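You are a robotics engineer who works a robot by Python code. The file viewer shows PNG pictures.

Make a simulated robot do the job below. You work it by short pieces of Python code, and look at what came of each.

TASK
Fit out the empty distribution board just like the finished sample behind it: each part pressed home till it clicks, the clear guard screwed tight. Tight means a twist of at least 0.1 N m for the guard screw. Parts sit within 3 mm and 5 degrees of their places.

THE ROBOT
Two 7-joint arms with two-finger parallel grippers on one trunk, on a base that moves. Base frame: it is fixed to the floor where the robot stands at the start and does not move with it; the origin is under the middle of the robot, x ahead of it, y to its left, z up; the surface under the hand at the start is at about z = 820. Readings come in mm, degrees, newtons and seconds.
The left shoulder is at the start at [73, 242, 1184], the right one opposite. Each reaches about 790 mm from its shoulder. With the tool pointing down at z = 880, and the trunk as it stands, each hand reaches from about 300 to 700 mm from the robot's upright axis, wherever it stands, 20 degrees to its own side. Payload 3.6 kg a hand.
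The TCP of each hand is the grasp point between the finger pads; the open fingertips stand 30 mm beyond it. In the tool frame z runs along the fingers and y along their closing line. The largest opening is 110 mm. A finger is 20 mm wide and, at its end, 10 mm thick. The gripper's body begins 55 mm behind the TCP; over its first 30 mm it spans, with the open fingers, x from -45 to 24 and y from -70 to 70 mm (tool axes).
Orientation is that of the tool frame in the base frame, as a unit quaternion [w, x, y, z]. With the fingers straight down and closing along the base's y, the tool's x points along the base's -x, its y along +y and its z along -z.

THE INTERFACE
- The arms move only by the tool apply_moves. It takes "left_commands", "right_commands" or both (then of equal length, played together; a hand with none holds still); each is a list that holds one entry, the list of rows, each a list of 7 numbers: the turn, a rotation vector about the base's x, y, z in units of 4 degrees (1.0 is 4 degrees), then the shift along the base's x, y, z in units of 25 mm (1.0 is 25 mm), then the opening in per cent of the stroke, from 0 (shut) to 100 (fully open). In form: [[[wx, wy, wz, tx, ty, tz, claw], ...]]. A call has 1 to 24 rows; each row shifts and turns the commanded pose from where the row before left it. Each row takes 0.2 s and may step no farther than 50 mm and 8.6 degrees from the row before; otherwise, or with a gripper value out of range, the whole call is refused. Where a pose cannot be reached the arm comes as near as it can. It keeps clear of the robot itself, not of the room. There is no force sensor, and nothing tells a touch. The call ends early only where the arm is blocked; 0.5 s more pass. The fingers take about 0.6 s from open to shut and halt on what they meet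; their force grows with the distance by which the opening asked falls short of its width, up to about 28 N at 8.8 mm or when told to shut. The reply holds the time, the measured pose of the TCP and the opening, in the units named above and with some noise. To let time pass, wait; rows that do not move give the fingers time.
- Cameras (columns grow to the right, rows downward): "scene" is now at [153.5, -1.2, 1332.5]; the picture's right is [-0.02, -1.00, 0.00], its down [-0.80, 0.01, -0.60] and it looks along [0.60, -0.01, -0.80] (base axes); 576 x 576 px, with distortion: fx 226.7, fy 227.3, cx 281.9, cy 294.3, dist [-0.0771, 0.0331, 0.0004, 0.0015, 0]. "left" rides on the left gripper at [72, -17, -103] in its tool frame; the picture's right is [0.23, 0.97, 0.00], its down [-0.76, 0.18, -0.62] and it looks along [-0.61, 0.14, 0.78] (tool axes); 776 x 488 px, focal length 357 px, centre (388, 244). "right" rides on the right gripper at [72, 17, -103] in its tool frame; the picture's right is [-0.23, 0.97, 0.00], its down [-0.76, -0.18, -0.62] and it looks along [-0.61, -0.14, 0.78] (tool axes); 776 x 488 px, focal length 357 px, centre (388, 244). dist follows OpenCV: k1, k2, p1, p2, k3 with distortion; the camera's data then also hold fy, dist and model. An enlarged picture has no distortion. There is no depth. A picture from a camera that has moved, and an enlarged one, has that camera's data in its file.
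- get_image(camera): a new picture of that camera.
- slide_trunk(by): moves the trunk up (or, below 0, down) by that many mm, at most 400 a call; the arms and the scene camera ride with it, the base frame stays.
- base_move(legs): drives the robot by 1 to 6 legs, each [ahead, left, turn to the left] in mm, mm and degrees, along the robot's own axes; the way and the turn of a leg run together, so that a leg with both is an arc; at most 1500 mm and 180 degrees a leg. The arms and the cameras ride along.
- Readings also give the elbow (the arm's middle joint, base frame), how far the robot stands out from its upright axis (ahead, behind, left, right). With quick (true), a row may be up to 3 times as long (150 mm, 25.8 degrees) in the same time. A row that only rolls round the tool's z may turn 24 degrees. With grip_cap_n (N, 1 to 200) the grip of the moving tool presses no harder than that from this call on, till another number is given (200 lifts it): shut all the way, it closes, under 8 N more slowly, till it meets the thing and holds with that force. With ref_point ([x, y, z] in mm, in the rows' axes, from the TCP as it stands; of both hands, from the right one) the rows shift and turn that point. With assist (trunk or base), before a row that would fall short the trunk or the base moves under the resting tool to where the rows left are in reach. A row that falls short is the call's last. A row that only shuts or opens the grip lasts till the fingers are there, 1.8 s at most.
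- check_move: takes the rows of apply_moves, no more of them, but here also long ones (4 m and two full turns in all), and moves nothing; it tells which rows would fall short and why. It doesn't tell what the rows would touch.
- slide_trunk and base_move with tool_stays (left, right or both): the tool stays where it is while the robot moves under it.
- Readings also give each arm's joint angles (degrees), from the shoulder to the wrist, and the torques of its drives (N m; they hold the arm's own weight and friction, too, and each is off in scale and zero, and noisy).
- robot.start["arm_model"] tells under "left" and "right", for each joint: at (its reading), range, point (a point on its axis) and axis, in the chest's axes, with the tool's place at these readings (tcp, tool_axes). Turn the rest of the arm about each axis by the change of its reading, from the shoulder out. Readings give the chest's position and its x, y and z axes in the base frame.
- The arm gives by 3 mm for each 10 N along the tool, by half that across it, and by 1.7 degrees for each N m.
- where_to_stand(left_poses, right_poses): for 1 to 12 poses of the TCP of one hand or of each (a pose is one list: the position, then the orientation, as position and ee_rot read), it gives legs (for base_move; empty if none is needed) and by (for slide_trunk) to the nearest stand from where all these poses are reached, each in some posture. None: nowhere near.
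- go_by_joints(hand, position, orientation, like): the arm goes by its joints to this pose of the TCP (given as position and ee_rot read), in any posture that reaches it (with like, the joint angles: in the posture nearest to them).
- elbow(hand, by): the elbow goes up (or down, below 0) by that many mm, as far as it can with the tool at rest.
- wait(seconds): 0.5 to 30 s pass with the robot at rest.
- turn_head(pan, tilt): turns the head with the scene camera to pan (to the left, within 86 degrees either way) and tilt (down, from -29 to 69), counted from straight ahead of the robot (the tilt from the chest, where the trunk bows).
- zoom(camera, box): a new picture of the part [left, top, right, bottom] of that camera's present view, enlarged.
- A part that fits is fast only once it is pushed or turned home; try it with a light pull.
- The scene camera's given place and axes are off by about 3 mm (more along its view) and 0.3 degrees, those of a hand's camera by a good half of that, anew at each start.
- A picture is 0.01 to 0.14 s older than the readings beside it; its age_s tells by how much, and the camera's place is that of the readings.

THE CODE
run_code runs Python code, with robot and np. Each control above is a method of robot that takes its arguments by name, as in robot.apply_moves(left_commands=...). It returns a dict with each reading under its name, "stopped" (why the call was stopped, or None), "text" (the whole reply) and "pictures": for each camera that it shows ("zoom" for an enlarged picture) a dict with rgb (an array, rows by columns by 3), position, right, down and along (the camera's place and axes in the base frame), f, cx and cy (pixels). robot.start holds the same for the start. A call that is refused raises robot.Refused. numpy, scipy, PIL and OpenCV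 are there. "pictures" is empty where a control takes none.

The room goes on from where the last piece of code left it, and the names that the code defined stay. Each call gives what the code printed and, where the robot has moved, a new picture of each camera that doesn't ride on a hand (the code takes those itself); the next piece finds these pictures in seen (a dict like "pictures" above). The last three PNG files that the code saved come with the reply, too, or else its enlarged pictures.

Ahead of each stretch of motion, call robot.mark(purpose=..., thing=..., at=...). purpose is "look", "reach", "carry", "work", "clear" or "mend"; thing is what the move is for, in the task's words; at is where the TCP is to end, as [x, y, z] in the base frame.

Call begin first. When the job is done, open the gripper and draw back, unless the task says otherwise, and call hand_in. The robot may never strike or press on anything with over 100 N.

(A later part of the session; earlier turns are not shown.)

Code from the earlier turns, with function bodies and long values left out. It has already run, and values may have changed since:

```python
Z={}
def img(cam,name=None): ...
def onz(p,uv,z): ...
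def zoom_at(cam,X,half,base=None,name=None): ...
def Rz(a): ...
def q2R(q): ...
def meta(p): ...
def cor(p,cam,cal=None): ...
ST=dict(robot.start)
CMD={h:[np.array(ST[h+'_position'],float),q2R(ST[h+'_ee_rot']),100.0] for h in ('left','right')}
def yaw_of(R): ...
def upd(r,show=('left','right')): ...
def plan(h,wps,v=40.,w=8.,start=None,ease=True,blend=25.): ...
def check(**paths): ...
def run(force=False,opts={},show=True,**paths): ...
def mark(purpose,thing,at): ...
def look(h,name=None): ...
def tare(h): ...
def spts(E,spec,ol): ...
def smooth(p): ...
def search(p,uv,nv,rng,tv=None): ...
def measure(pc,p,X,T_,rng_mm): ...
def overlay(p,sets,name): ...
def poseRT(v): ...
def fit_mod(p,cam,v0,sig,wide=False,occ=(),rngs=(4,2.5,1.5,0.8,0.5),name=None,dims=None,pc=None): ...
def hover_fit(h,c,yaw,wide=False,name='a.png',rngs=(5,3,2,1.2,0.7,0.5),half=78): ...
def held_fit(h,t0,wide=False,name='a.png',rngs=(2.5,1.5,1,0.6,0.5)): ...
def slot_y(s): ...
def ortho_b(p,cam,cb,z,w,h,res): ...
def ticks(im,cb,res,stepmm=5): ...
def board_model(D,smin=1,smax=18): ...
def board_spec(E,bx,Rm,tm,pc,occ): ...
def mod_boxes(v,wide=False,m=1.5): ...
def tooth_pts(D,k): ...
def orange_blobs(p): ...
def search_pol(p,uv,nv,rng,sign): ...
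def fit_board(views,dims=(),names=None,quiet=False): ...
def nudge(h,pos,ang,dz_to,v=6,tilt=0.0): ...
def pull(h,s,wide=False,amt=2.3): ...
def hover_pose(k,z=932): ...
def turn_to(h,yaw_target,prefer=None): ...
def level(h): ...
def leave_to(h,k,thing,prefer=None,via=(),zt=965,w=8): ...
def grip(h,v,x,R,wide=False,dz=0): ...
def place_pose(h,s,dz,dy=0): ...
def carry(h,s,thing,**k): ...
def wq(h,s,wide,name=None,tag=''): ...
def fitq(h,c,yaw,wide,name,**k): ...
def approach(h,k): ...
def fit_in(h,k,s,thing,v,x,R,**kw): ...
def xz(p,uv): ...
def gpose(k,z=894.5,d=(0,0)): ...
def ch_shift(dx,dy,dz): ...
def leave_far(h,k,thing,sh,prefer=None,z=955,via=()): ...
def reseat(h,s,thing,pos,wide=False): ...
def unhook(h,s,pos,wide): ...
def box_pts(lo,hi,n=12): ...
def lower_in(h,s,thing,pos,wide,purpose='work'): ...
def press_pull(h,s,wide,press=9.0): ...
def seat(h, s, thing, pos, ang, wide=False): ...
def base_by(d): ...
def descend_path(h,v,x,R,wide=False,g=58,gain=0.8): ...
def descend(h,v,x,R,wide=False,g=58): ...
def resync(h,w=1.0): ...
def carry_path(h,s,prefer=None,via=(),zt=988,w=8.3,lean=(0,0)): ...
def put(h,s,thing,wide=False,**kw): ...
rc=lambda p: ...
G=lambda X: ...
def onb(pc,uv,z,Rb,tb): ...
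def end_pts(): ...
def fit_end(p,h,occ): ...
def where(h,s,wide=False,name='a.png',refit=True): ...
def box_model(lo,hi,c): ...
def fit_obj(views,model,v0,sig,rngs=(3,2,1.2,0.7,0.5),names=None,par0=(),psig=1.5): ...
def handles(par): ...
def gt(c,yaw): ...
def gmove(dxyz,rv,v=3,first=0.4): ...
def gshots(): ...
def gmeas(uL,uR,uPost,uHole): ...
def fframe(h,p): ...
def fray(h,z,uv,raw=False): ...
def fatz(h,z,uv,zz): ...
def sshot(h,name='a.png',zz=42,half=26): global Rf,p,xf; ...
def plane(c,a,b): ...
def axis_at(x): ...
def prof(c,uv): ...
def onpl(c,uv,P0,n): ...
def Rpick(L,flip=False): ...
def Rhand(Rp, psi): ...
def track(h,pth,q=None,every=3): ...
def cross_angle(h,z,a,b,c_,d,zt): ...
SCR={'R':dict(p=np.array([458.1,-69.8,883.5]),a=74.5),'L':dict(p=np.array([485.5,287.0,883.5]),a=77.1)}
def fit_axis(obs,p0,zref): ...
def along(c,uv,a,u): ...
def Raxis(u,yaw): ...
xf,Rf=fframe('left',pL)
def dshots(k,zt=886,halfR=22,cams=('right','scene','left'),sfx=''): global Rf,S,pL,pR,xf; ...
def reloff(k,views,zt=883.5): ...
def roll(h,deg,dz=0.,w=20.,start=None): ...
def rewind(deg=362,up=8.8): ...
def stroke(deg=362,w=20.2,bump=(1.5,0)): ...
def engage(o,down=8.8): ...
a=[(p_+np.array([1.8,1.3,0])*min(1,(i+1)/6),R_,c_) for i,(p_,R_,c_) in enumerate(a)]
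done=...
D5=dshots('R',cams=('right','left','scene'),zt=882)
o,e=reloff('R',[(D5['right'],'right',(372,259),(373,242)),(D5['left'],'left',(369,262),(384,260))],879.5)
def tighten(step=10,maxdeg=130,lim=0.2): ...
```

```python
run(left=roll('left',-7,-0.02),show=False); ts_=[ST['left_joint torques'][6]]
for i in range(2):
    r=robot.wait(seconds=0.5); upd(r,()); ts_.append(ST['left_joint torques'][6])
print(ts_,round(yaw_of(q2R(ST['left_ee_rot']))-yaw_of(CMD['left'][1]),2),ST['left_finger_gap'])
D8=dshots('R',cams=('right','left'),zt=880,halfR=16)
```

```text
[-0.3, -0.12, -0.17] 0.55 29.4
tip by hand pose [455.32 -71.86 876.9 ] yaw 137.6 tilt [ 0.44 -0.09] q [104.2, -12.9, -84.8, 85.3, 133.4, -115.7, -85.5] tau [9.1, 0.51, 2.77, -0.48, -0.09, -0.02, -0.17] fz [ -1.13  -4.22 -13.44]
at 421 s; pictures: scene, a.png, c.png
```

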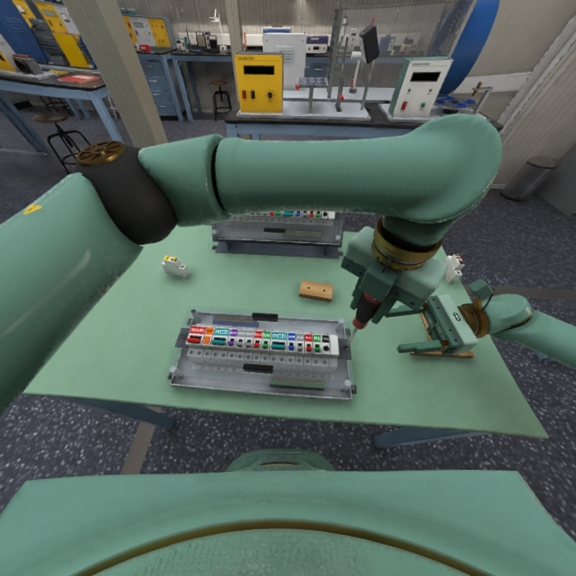

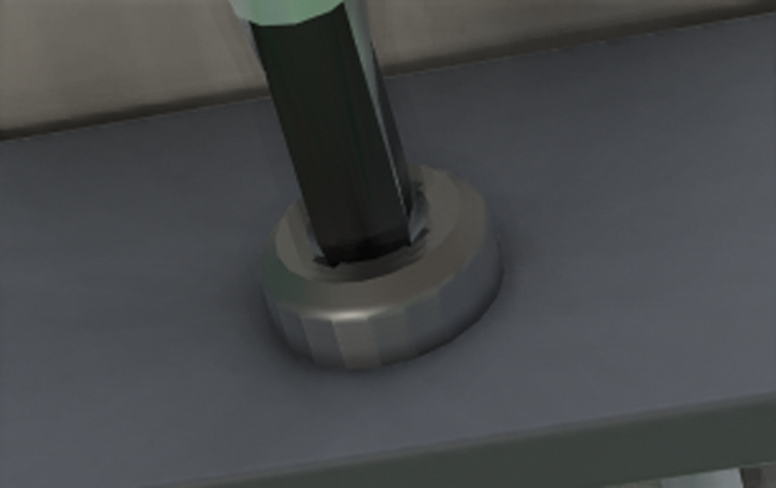

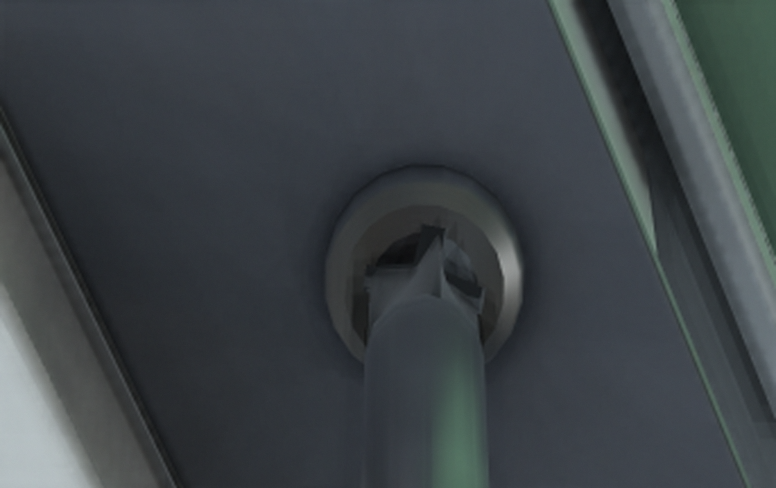

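```python
run(left=roll('left',-6,-0.02),show=False); ts_=[ST['left_joint torques'][6]]
for i in range(2):
    r=robot.wait(seconds=0.5); upd(r,()); ts_.append(ST['left_joint torques'][6])
print(ts_,round(yaw_of(q2R(ST['left_ee_rot']))-yaw_of(CMD['left'][1]),2),ST['left_finger_gap'])
D8=dshots('R',cams=('right','left'),zt=880,halfR=16)
S=img('scene'); Z['sL0']=zoom_at('scene',SCR['L']['p']-[0,0,4],12,S,'b.png')
print(CMD['left'][0],yaw_of(CMD['left'][1]))
```

```text
[-0.4, -0.32, -0.23] 0.48 29.4
tip by hand pose [455.82 -70.74 876.73] yaw 131.6 tilt [ 0.34 -0.08] q [103.2, -13.1, -83.8, 85.1, 133.3, -117.4, -90.6] tau [9.2, 0.06, 2.87, 0.21, -0.15, -0.08, -0.23] fz [ -1.4   -4.53 -13.12]
[ 454.74  -70.07 1048.01] 131.0004405132196
at 423 s; pictures: scene, a.png, c.png, b.png
```

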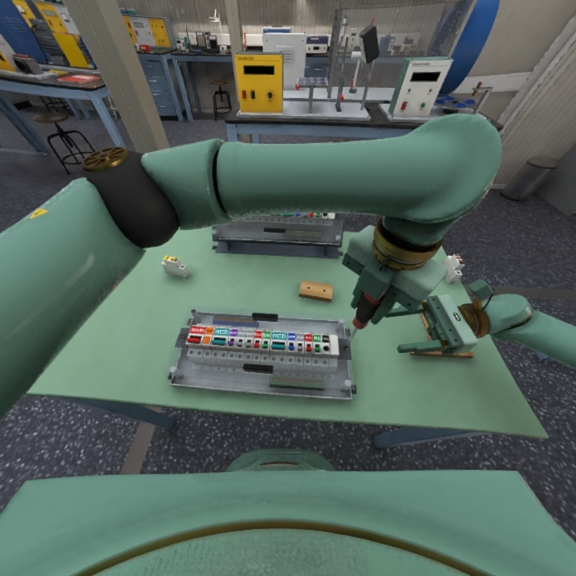

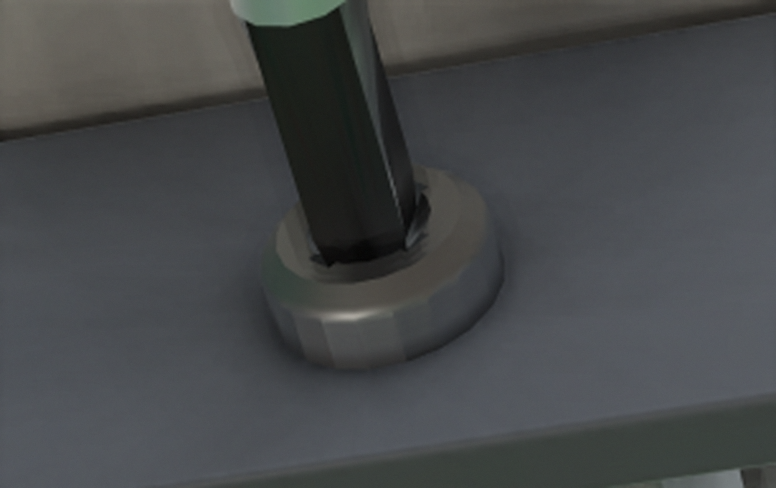

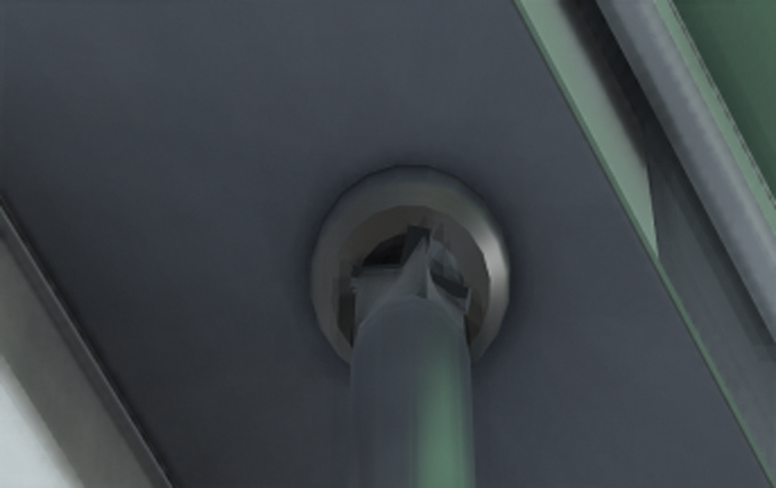

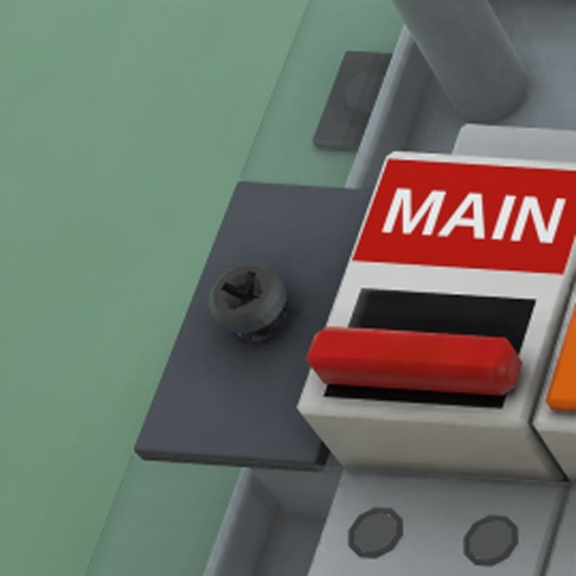

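```python
P_,R_,c_=CMD['left']
up=[(P_+[0,0,5],Rz(1.0)@R_,c_),(P_+[0,0,20],Rz(1.5)@R_,c_)]
TDL=np.array([SCR['L']['p'][0]-0.8,SCR['L']['p'][1]+0.3,1063.])
def goL(yawL):
    tot=yawL-(-229+1.5)
    pos=plan('left',[(P_+[2,15,48],None,None),(TDL+[0,-12,36],None,None),(TDL+[0,0,14],None,None),(TDL,None,None)],v=28,blend=10,start=up[-1])
    n=len(pos); fr=np.minimum(np.arange(1,n+1)/(n-2),1)
    return [(p_,Rz(tot*f)@up[-1][1],c_) for (p_,_,_),f in zip(pos,fr)]
g=goL(78); print(len(g)); 
for q in g: print(q[0]+[0,0,-174],round(yaw_of(q[1])))
print(check(left=up+g))
gs=[up[-1]]+g[2::3]+[g[-1]]
for end in (-282,-300,-310,-320,-330):
    a=roll('left',end-78,-10,w=70,start=g[-1]); print(end,check(left=gs+a)[:200])
track('left',up+g+roll('left',-380,-10,start=g[-1]))
```

```text
16
[455.57 -63.81 905.7 ] 154
[457.43 -46.91 921.97] 176
[459.69 -20.22 922.33] -162
[461.95   6.55 922.57] -140
[464.22  33.31 922.81] -118
[466.48  60.07 923.05] -97
[468.75  86.84 923.29] -75
[471.01 113.6  923.54] -53
[473.28 140.37 923.78] -31
[475.55 167.13 924.02] -9
[477.81 193.89 924.26] 13
[480.08 220.66 924.51] 34
[482.34 247.42 924.75] 56
[484.43 273.1  923.15] 78
[484.7  286.18 902.14] 78
[484.7 287.3 889. ] 78
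every row is in reach
-282 every row is in reach
-300 every row is in reach
-310 every row is in reach
-320 every row is in reach
-330 left hand would fall short: row 13 (row 13: joint 5, 6, 7 at its end (1 is at the shoulder); short by 1.0 mm and 8.0 degrees; another posture of the arm reaches the last pose; with assist the robot lo
0 [ 455.  -70. 1053.] [ 104.  -13.  -84.   85.  134. -117.  -90.] 0.0
3 [ 457.  -47. 1096.] [ 118.   -8.  -90.   88.  143. -107.  -54.] 0.0
6 [ 464.   33. 1097.] [ 132.    5. -104.  103.  147.  -88.   -3.] 0.0
9 [ 471.  114. 1098.] [ 149.   12. -122.  114.  153.  -71.   42.] 0.0
12 [ 478.  194. 1098.] [ 163.   15. -142.  121.  161.  -60.   83.] 0.0
15 [ 484.  273. 1097.] [ 161.   34. -144.  125.  150.  -71.  153.] 0.0
18 [ 485.  287. 1062.] [ 152.   41. -140.  127.  139.  -74.  140.] 0.0
21 [ 485.  287. 1061.] [ 142.   48. -127.  127.  137.  -86.   89.] 0.0
24 [ 485.  287. 1059.] [ 132.   52. -115.  127.  136.  -95.   36.] 0.0
27 [ 485.  287. 1058.] [ 122.   54. -104.  127.  137. -104.  -18.] 0.0
30 [ 485.  287. 1056.] [ 112.   55.  -93.  127.  138. -112.  -73.] 0.0
33 [ 485.  287. 1055.] [ 101.   54.  -81.  127.  140. -122. -126.] 0.0
36 [ 485.  287. 1053.] [  82.   50.  -58.  127.  151. -145. -169.] 0.0
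at 423 s; pictures: scene
```

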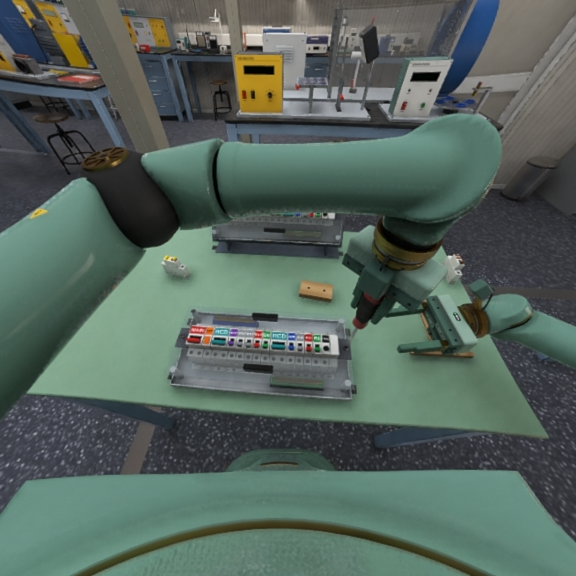

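```python
mark('carry','screwdriver',TDL)
run(left=up+g)
D1=dshots('L',cams=('scene','left')); tare('left')
Z['Rdone']=zoom_at('right',SCR['R']['p']-[0,0,5],16,look('right'),'a.png')
```

```text
Traceback (most recent call last):
  File "code214", line 2, in <module>
    run(left=up+g)
    ~~~^^^^^^^^^^^
  File "code18", line 61, in run
    r=robot.apply_moves(**{h+'_commands':[torows(h,p[i:i+m])] for h,p in paths.items()},**opts)
Refused: row 3 steps farther than a row can; nothing moved
at 423 s; pictures: scene
```

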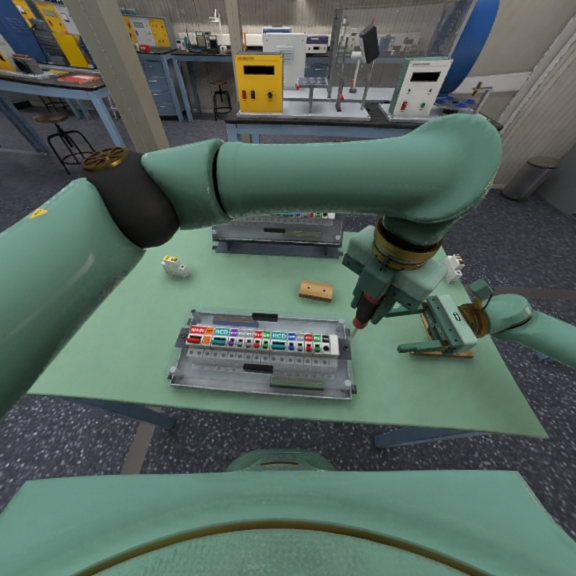

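```python
tot=78-(-229+1.5)
pos=plan('left',[(P_+[2,15,48],None,None),(TDL+[0,-12,36],None,None),(TDL+[0,0,14],None,None),(TDL,None,None)],v=11,blend=10,start=up[-1])
n=len(pos); m=36; print(n)
fr=np.minimum(np.arange(1,n+1)/m,1)
g=[(p_,Rz(tot*f)@up[-1][1],c_) for (p_,_,_),f in zip(pos,fr)]
assert n>=m
print([np.round(q[0]-[0,0,174]).tolist() for q in g[:5]+g[-7:]])
run(left=up+g)
D1=dshots('L',cams=('scene','left')); tare('left')
Z['Rdone']=zoom_at('right',SCR['R']['p']-[0,0,5],16,look('right'),'a.png')
```

```text
38
[[455.0, -68.0, 899.0], [456.0, -62.0, 908.0], [456.0, -57.0, 917.0], [457.0, -49.0, 922.0], [458.0, -38.0, 922.0], [483.0, 255.0, 925.0], [484.0, 266.0, 925.0], [485.0, 275.0, 922.0], [485.0, 281.0, 914.0], [485.0, 286.0, 905.0], [485.0, 287.0, 894.0], [485.0, 287.0, 889.0]]
left t 431.9 [ 486.7  287.4 1060.2] err [ 2.   0.1 -2.8] yaw 78.07 roterr [-0.23  0.11  0.07] gap 29.4 
   q [ 146.   45. -132.  127.  137.  -81.  166.] tau [11.54 -2.5   4.59 -2.31 -0.05  0.09  0.06]
tip by hand pose [485.97 287.23 886.3 ] yaw 78.1 tilt [-0.01 -0.19] q [146.2, 45.4, -132.2, 126.6, 137.4, -81.4, 165.6] tau [11.54, -2.5, 4.59, -2.31, -0.05, 0.09, 0.06] fz [ 2.38 -3.17 -7.59]
at 432 s; pictures: scene, b.png, c.png, a.png
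```

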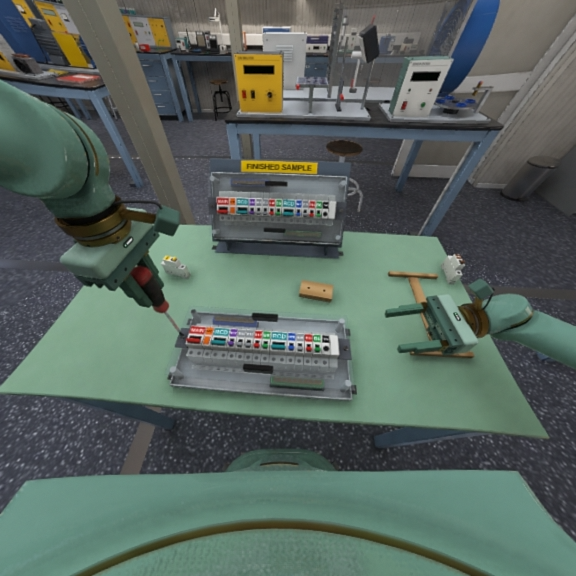

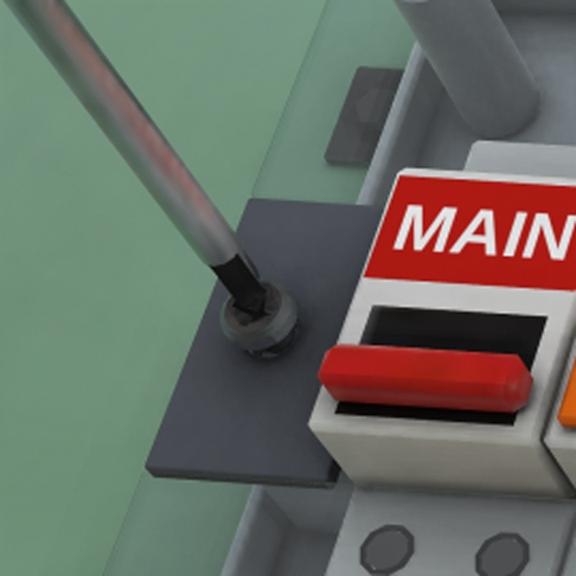

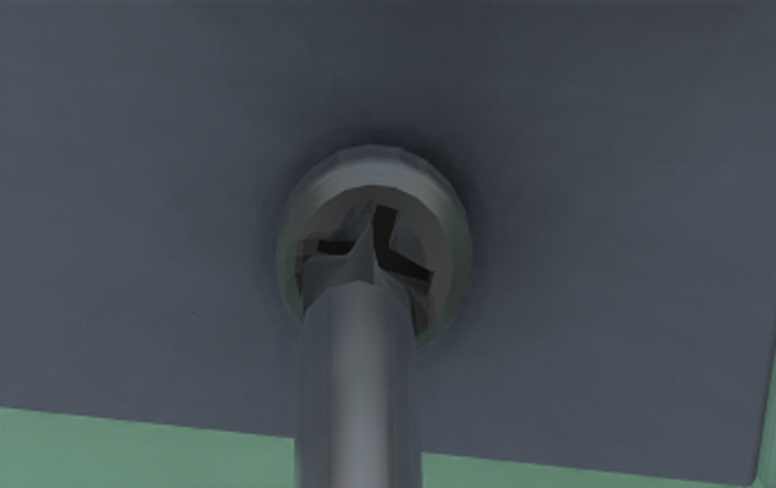

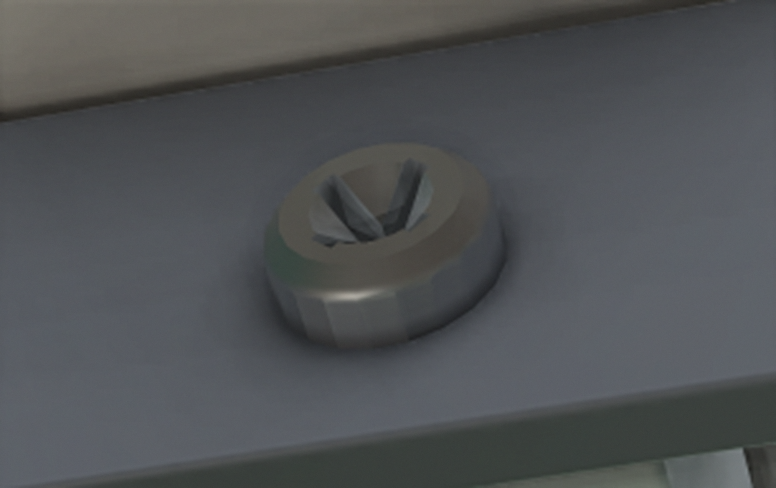

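```python
def reloff1(k,z,uh,uw,dz,zt):
    ut=(uw[0]-13,uw[1]+36); c=cor(meta(z),'left')
    return onz(c,ut,zt+dz)-onz(c,uh,zt)
ZH=884.4
dz=(xf+Rf@[0,0,174])[2]-ZH; o=reloff1('L',D1['left'],(375,262),(373,222),dz,ZH); print(o)
print(reloff('L',[(D1['scene'],'scene',(254,313),(252,305)),(D1['left'],'left',(375,262),(360,258))]))
P_,R_,c_=CMD['left']; d=np.r_[-o[:2],0]; dn=dz+3.6+2.8
mark('work','guard screw',P_+d-[0,0,dn])
run(left=[(P_+d+[0,0,-0.3],R_,c_),(P_+d+[0,0,-3.3],R_,c_),(P_+d+[0,0,-6.0],R_,c_),(P_+d+[0,0,-dn],R_,c_)])
D6=dshots('L',cams=('scene','left'))
```

```text
[ 0.84 -0.69  1.9 ]
(array([ 0.73, -0.3 ,  1.41]), [0.28, 0.28])
left t 432.9 [ 484.8  287.4 1055.4] err [ 0.94 -0.59  0.7 ] yaw 78.14 roterr [-0.32  0.03  0.14] gap 29.4 
   q [ 146.   46. -133.  127.  136.  -81.  166.] tau [ 7.38 -3.68  2.56 -1.57  0.03 -0.12  0.03]
tip by hand pose [484.23 288.7  881.34] yaw 77.8 tilt [ 0.08 -0.24] q [145.6, 45.9, -132.6, 127.1, 136.0, -80.7, 165.7] tau [7.38, -3.68, 2.56, -1.57, 0.03, -0.12, 0.03] fz [  0.03   0.05 -11.26]
at 433 s; pictures: scene, b.png, c.png
```

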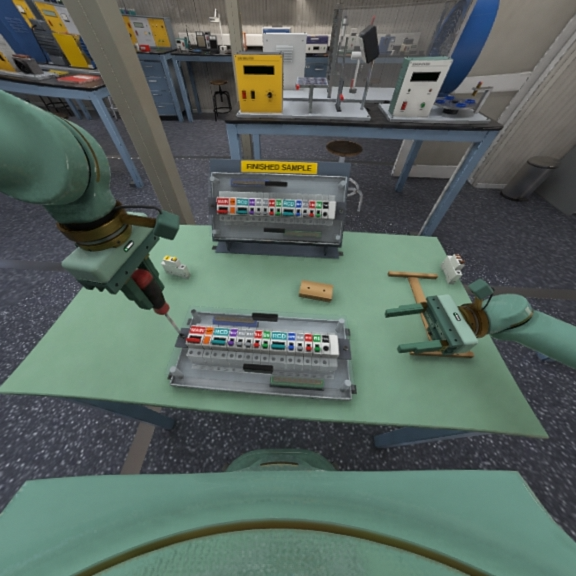

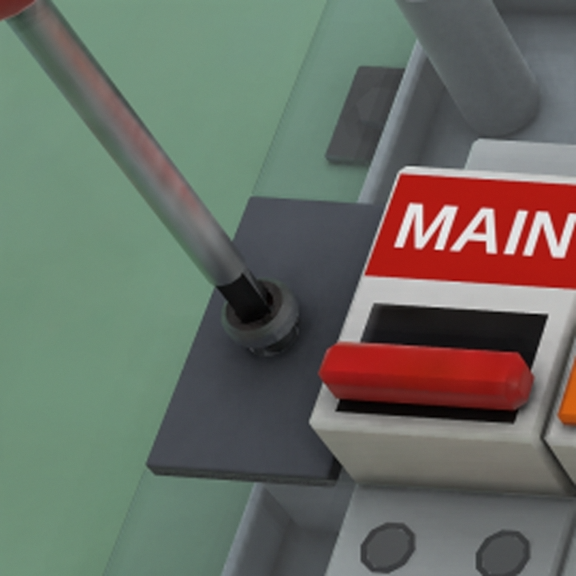

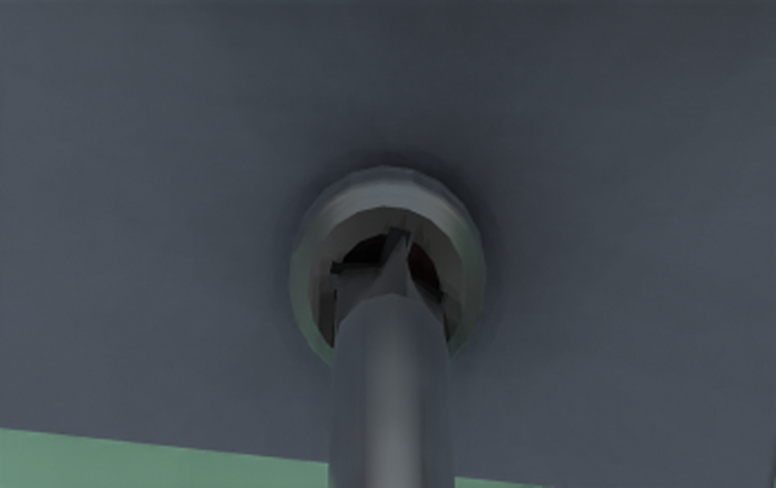

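```python
a=roll('left',-362,-1.0,w=20.2); a=[(p_+np.array([0.3,-0.3,-1.2])*min(1,(i+1)/4),R_,c_) for i,(p_,R_,c_) in enumerate(a)]
run(left=a)
D4=dshots('L',cams=('scene',),sfx='4')
run(left=rewind(up=10.5))
D5=dshots('L',cams=('scene','left'))
```

```text
left t 436.9 [ 484.7  288.4 1055. ] err [0.54 0.71 2.5 ] yaw 76.19 roterr [-0.02 -0.16  0.19] gap 29.4 
   q [  86.   51.  -62.  127.  148. -139. -156.] tau [ 7.72  1.12  1.91 -0.4  -0.13 -0.18  0.  ]
tip by hand pose [484.62 287.58 880.57] yaw 76.3 tilt [ 0.23 -0.14] q [85.9, 51.4, -62.4, 127.3, 147.8, -139.4, -155.6] tau [7.72, 1.12, 1.91, -0.4, -0.13, -0.18, 0.0] fz [-3.86  7.7  -9.55]
left t 441.1 [ 484.2  289.4 1060.5] err [ 0.04  1.71 -2.5 ] yaw 78.39 roterr [-0.16  0.02  0.39] gap 29.4 
   q [ 147.   46. -132.  127.  137.  -82.  166.] tau [11.12 -2.91  5.01 -2.73 -0.08  0.06 -0.02]
tip by hand pose [484.55 289.01 885.19] yaw 78.3 tilt [-0.13 -0.13] q [146.6, 46.0, -132.3, 127.1, 137.4, -81.7, 166.1] tau [11.12, -2.91, 5.01, -2.73, -0.08, 0.06, -0.02] fz [ 0.64 -0.38 -0.4 ]
at 441 s; pictures: scene, b4.png, b.png, c.png
```

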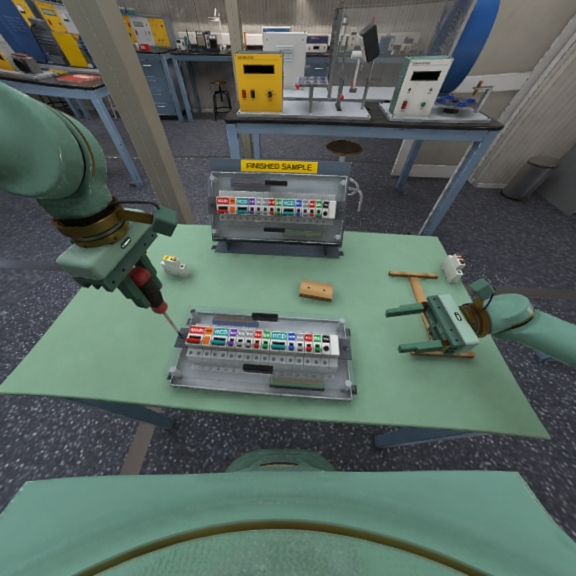

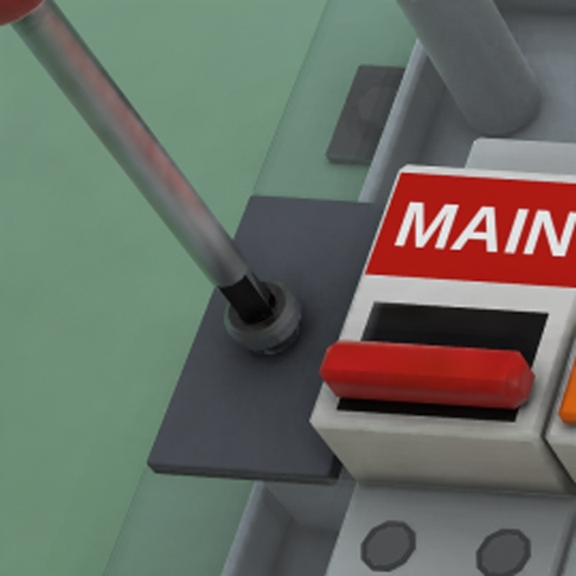

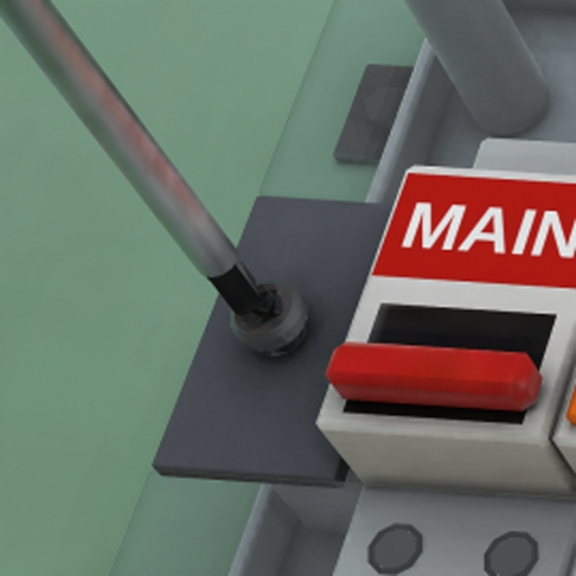

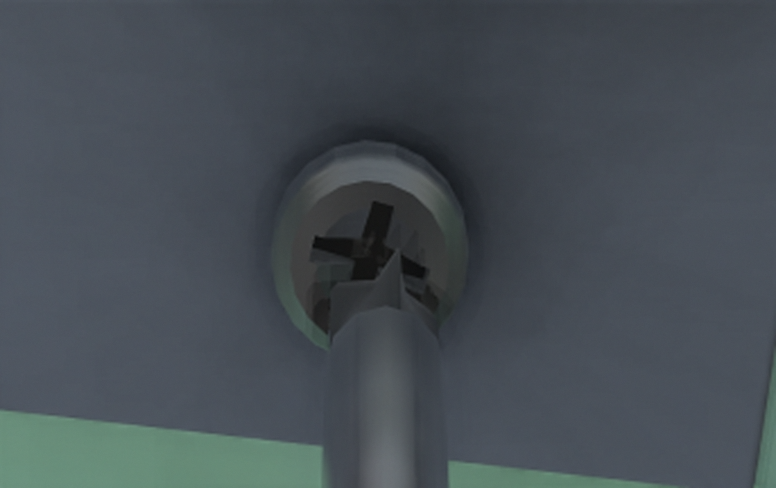

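```python
def cycleL(uh,uw,turns_done,last=False):
    global D4,D5,D6
    zh=884.4-turns_done
    dz=0.5*((xf+Rf@[0,0,174])[2]+(ST['left_position'][2]-174.3))-zh
    o=reloff1('L',D5['left'],uh,uw,dz,zh); print('offset',o)
    run(left=engage(o,9.4),show=False)
    D6=dshots('L',cams=('left',),sfx='6',zt=zh)
    depth=zh-0.5*((xf+Rf@[0,0,174])[2]+(ST['left_position'][2]-174.3)); print('depth',depth)
    if last or depth<2.0: return
    a=roll('left',-362,-1.0,w=20.2); a=[(p_+np.array([0,0,-1.1])*min(1,(i+1)/4),R_,c_) for i,(p_,R_,c_) in enumerate(a)]
    run(left=a,show=False); print('tau7',ST['left_joint torques'][6],ST['left_position'])
    run(left=rewind(up=10.5))
    D5=dshots('L',cams=('scene','left'),zt=zh)
cycleL((370,257),(399,249),1)
```

```text
offset [-0.89  0.82  2.3 ]
tip by hand pose [484.5  287.75 881.61] yaw 78.3 tilt [-0.22  0.04] q [145.6, 45.4, -132.3, 126.8, 136.5, -81.1, 166.2] tau [7.49, -3.65, 2.73, -1.0, -0.04, 0.29, 0.11] fz [  0.72  -1.94 -12.11]
depth 2.343367154912926
tau7 0.04 [485.5, 286.8, 1053.0]
left t 450.4 [ 487.8  287.2 1057.2] err [ 2.75  0.33 -4.8 ] yaw 78.23 roterr [-0.07  0.09  0.23] gap 29.4 
   q [ 145.   46. -132.  127.  136.  -82.  166.] tau [11.02 -3.78  4.91 -2.67  0.04 -0.05  0.  ]
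tip by hand pose [487.07 287.98 883.07] yaw 78.4 tilt [-0.02 -0.14] q [145.3, 45.7, -131.9, 126.8, 136.5, -81.5, 166.3] tau [11.02, -3.78, 4.91, -2.67, 0.04, -0.05, 0.0] fz [-0.04 -0.21 -0.45]
at 450 s; pictures: scene, c6.png, b.png, c.png
```

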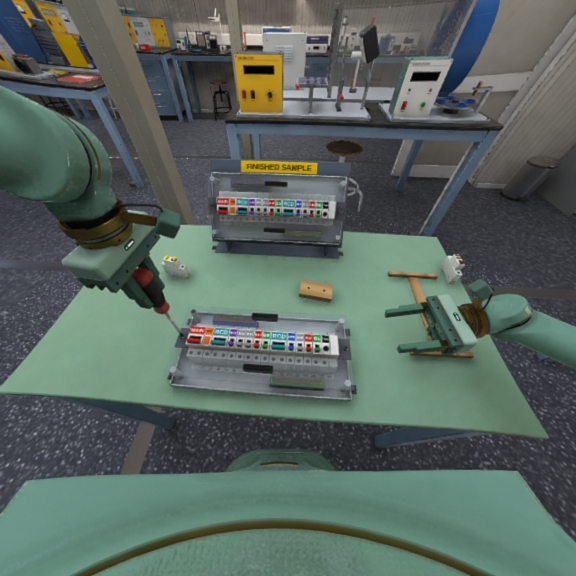

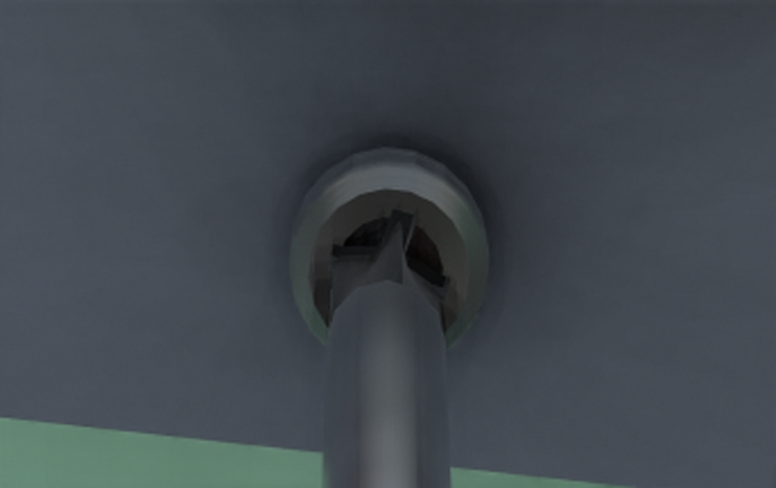

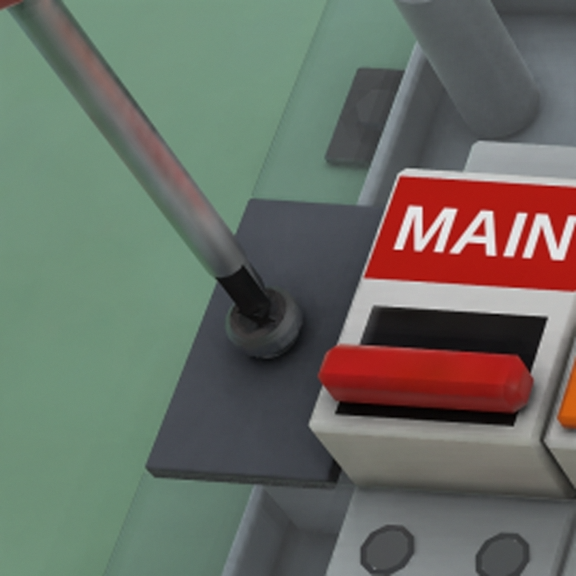

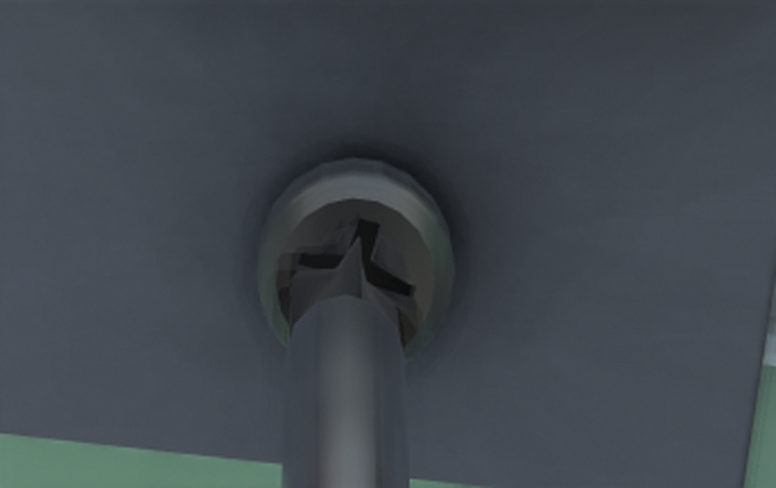

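```python
def cycleL(uh,uw,turns_done,down,last=False):
    global D4,D5,D6
    zh=884.4-turns_done
    dz=0.5*((xf+Rf@[0,0,174])[2]+(ST['left_position'][2]-174.3))-zh
    o=reloff1('L',D5['left'],uh,uw,dz,zh); print('offset',o)
    P_,R_,c_=CMD['left']; d=np.r_[-o[:2],0]
    run(left=[(P_+d+[0,0,-z_],R_,c_) for z_ in (0.3,down*0.4,down*0.75,down)],show=False)
    D6=dshots('L',cams=('left',),sfx='6',zt=zh)
    depth=zh-0.5*((xf+Rf@[0,0,174])[2]+(ST['left_position'][2]-174.3)); print('depth',depth,'cmd',CMD['left'][0])
    if last or depth<2.0: return
    a=roll('left',-362,-1.0,w=20.2); a=[(p_+np.array([0,0,-1.1])*min(1,(i+1)/4),R_,c_) for i,(p_,R_,c_) in enumerate(a)]
    run(left=a,show=False); print('tau7',ST['left_joint torques'][6],ST['left_position'])
    run(left=rewind(up=12.5))
    D5=dshots('L',cams=('scene','left'),zt=zh)
cycleL((356,276),(359,236),2,9.2)
```

```text
offset [ 0.56 -0.35  0.58]
tip by hand pose [484.67 288.44 879.6 ] yaw 78.1 tilt [0.13 0.04] q [144.8, 45.8, -132.1, 127.3, 135.3, -80.9, 166.7] tau [7.01, -3.11, 2.81, -1.57, -0.05, -0.02, -0.03] fz [  0.64  -0.4  -12.03]
depth 2.3493771778863675 cmd [ 484.49  287.22 1052.8 ]
tau7 0.02 [485.0, 288.7, 1052.9]
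left t 460.2 [ 485.3  289.2 1059. ] err [ 0.81  1.98 -4.2 ] yaw 78.55 roterr [-0.23  0.11  0.55] gap 29.4 
   q [ 146.   46. -132.  127.  137.  -81.  166.] tau [10.55 -3.29  5.38 -2.67 -0.01  0.02  0.01]
tip by hand pose [484.26 288.6  884.65] yaw 78.6 tilt [-0.01 -0.23] q [146.4, 45.7, -132.5, 127.1, 137.0, -81.2, 166.3] tau [10.55, -3.29, 5.38, -2.67, -0.01, 0.02, 0.01] fz [ 0.42 -0.71 -0.99]
at 460 s; pictures: scene, c6.png, b.png, c.png
```

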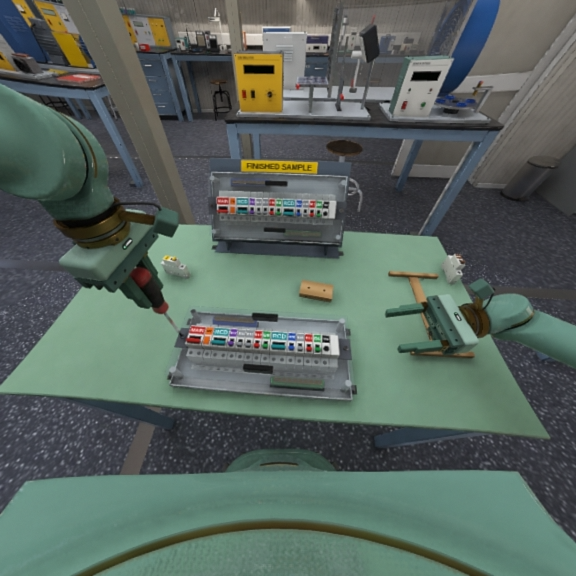

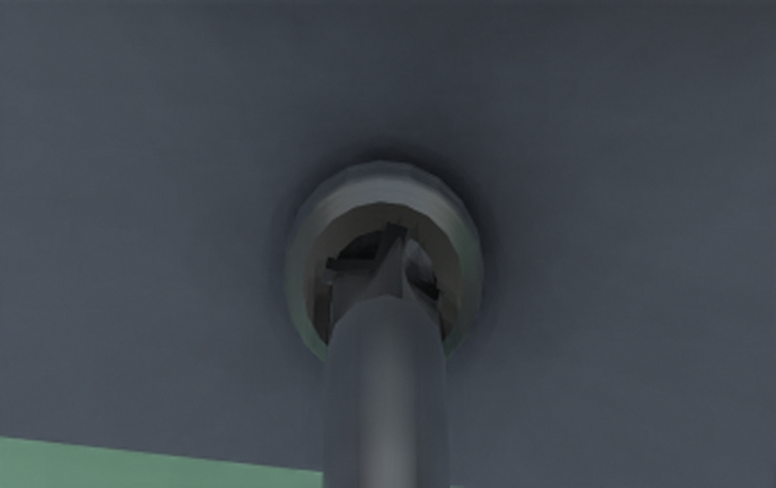

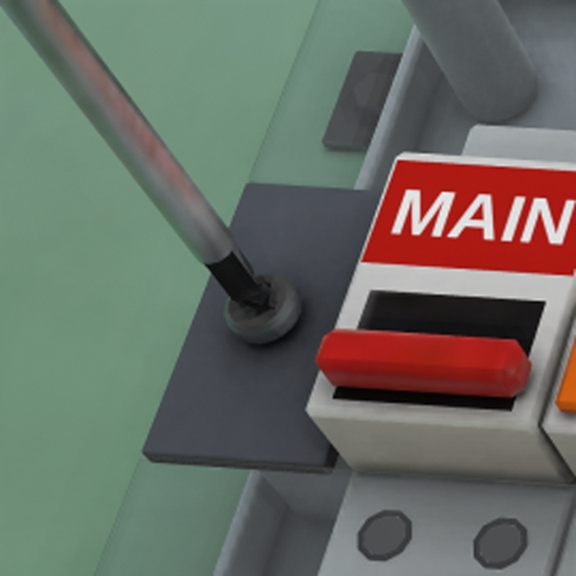

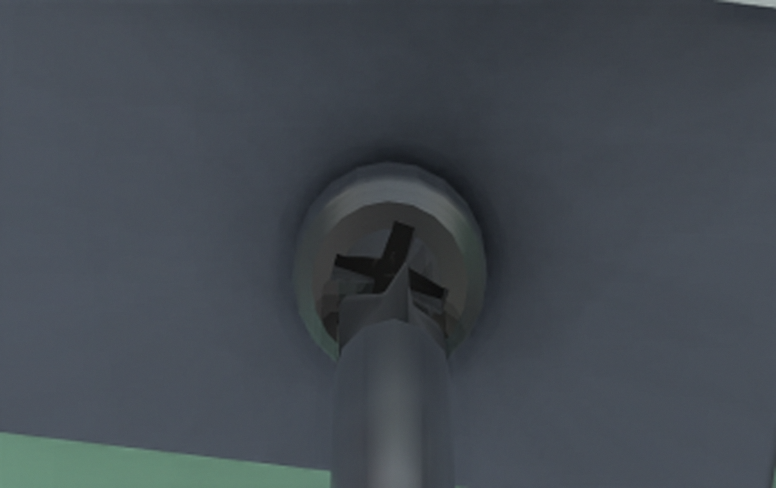

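```python
cycleL((390,277),(407,262),3,11.4)
```

```text
offset [-0.23  0.24  3.28]
tip by hand pose [485.89 287.2  878.59] yaw 78.5 tilt [-0.01  0.04] q [145.3, 45.2, -132.6, 127.0, 135.8, -80.5, 166.5] tau [6.9, -3.59, 1.91, -0.26, 0.05, 0.63, 0.08] fz [  0.57  -3.41 -15.2 ]
depth 3.153279762771149 cmd [ 484.72  286.98 1051.8 ]
tau7 -0.01 [484.8, 287.9, 1052.8]
left t 469.6 [ 486.4  288.1 1057. ] err [ 1.68  1.12 -5.2 ] yaw 78.39 roterr [-0.39  0.12  0.39] gap 29.4 
   q [ 146.   45. -133.  127.  137.  -81.  166.] tau [10.62 -2.66  5.37 -2.42 -0.07 -0.03 -0.07]
tip by hand pose [485.06 287.2  883.91] yaw 78.4 tilt [-0.14 -0.26] q [146.3, 45.4, -132.7, 126.8, 137.0, -80.8, 165.8] tau [10.62, -2.66, 5.37, -2.42, -0.07, -0.03, -0.07] fz [ 0.23 -0.14 -0.73]
at 470 s; pictures: scene, c6.png, b.png, c.png
```

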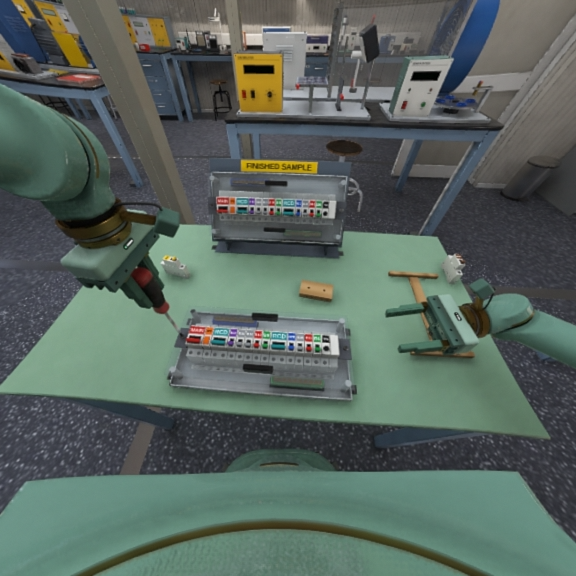

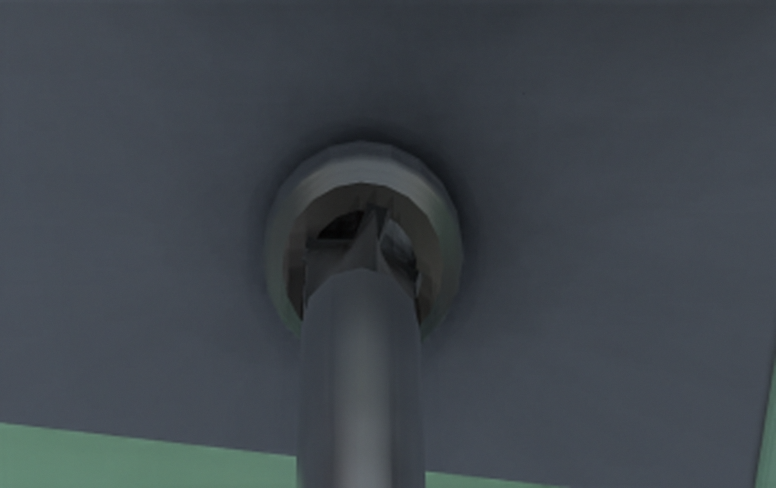

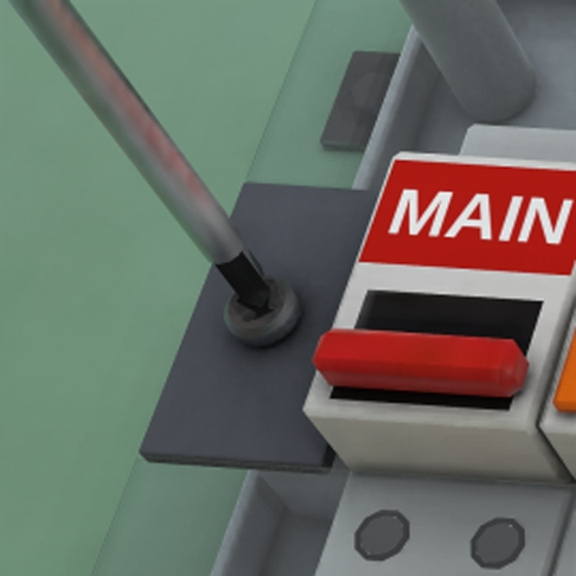

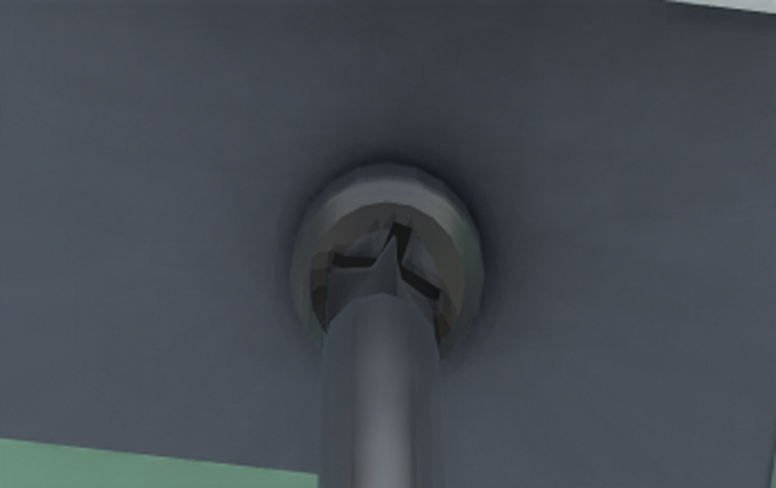

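```python
cycleL((387,277),(394,236),4,11.4,last=True)
a=roll('left',-320,-0.89); a=[(p_+np.array([0,0,-2.0])*min(1,(i+1)/6),R_,c_) for i,(p_,R_,c_) in enumerate(a)]
run(left=a,show=False); print(ST['left_joint torques'][6],ST['left_joint angles'],ST['left_position'],CMD['left'][0])
if abs(ST['left_joint torques'][6])<0.15: tighten(13,52,0.17)
D7=dshots('L',cams=('scene','left'),zt=880)
```

```text
offset [ 0.38 -1.02  2.91]
tip by hand pose [484.46 288.44 877.36] yaw 78.2 tilt [0.15 0.02] q [145.5, 45.3, -132.9, 127.3, 135.3, -80.0, 166.1] tau [5.72, -3.81, 1.38, -0.73, 0.31, 0.34, 0.1] fz [ -0.37  -2.32 -17.04]
depth 2.91886090758112 cmd [ 484.34  288.01 1050.8 ]
-0.02 [93.5, 53.6, -71.9, 127.5, 142.2, -128.8, -121.3] [486.1, 287.0, 1050.7] [ 484.34  288.01 1047.91]
13 0.03 -132.8 0.37 1050.7 29.4
26 -0.02 -143.9 0.43 1050.7 29.4
39 -0.05 -155.0 0.45 1050.6 29.4
52 -0.09 -165.2 0.59 1050.6 29.4
tip by hand pose [484.91 287.66 876.45] yaw 66.7 tilt [0.24 0.04] q [85.4, 51.3, -62.3, 127.4, 147.3, -139.4, -165.2] tau [4.75, 0.79, 0.97, -0.21, -0.28, 0.09, -0.09] fz [ -2.74   5.44 -17.19]
at 476 s; pictures: scene, c6.png, b.png, c.png
```

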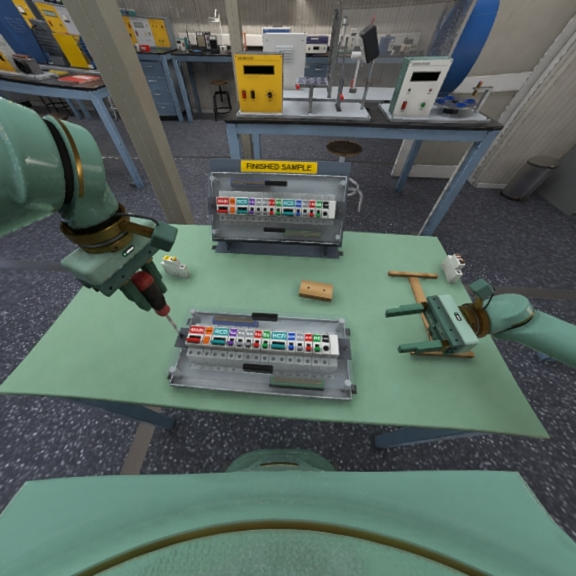

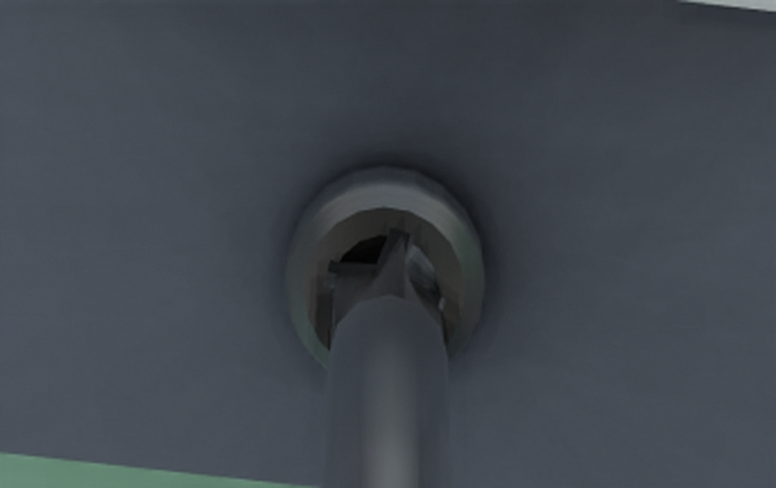

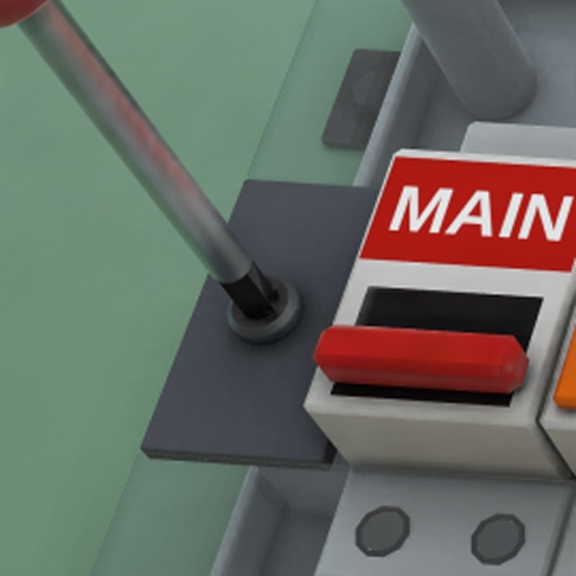

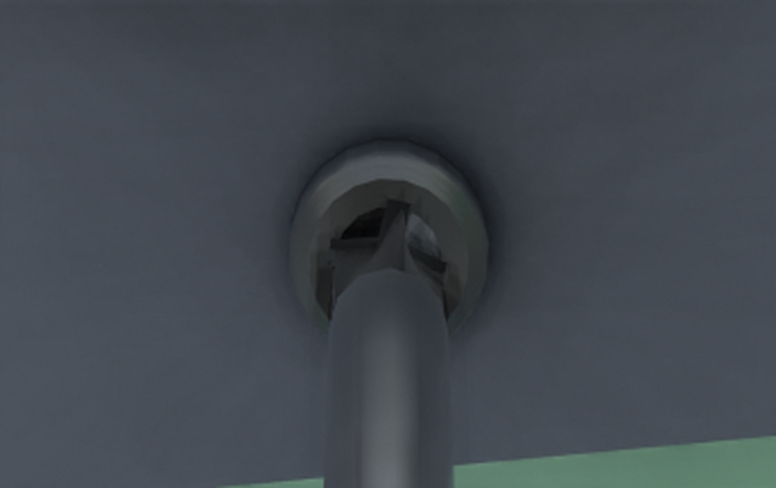

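```python
for dd in (18,24,28): print(dd,check(left=roll('left',-dd,-0.05,w=4.5))[:150])
run(left=roll('left',-18,-0.05,w=4.5),show=True); ts_=[ST['left_joint torques'][6]]
for i in range(2):
    r=robot.wait(seconds=0.5); upd(r,()); ts_.append(ST['left_joint torques'][6])
print(ts_,round(yaw_of(q2R(ST['left_ee_rot']))-yaw_of(CMD['left'][1]),2),ST['left_finger_gap'])
D8=dshots('L',cams=('scene','left'),zt=880)
```

```text
18 every row is in reach
24 every row is in reach
28 every row is in reach
left t 477.6 [ 485.   289.  1051.1] err [0.66 0.99 3.39] yaw 49.03 roterr [-0.21 -0.09  1.03] gap 29.4 
   q [  78.   49.  -54.  127.  155. -152. -173.] tau [ 5.13  0.76  0.62  0.4  -0.18 -0.2  -0.33]
[-0.33, -0.16, -0.23] 0.93 29.4
tip by hand pose [484.52 288.35 876.46] yaw 48.9 tilt [ 0.09 -0.03] q [78.2, 48.6, -53.6, 127.3, 155.2, -152.1, -172.9] tau [5.37, 1.69, 0.69, 0.12, -0.05, -0.1, -0.23] fz [ -5.56  10.27 -15.56]
at 479 s; pictures: scene, b.png, c.png
```

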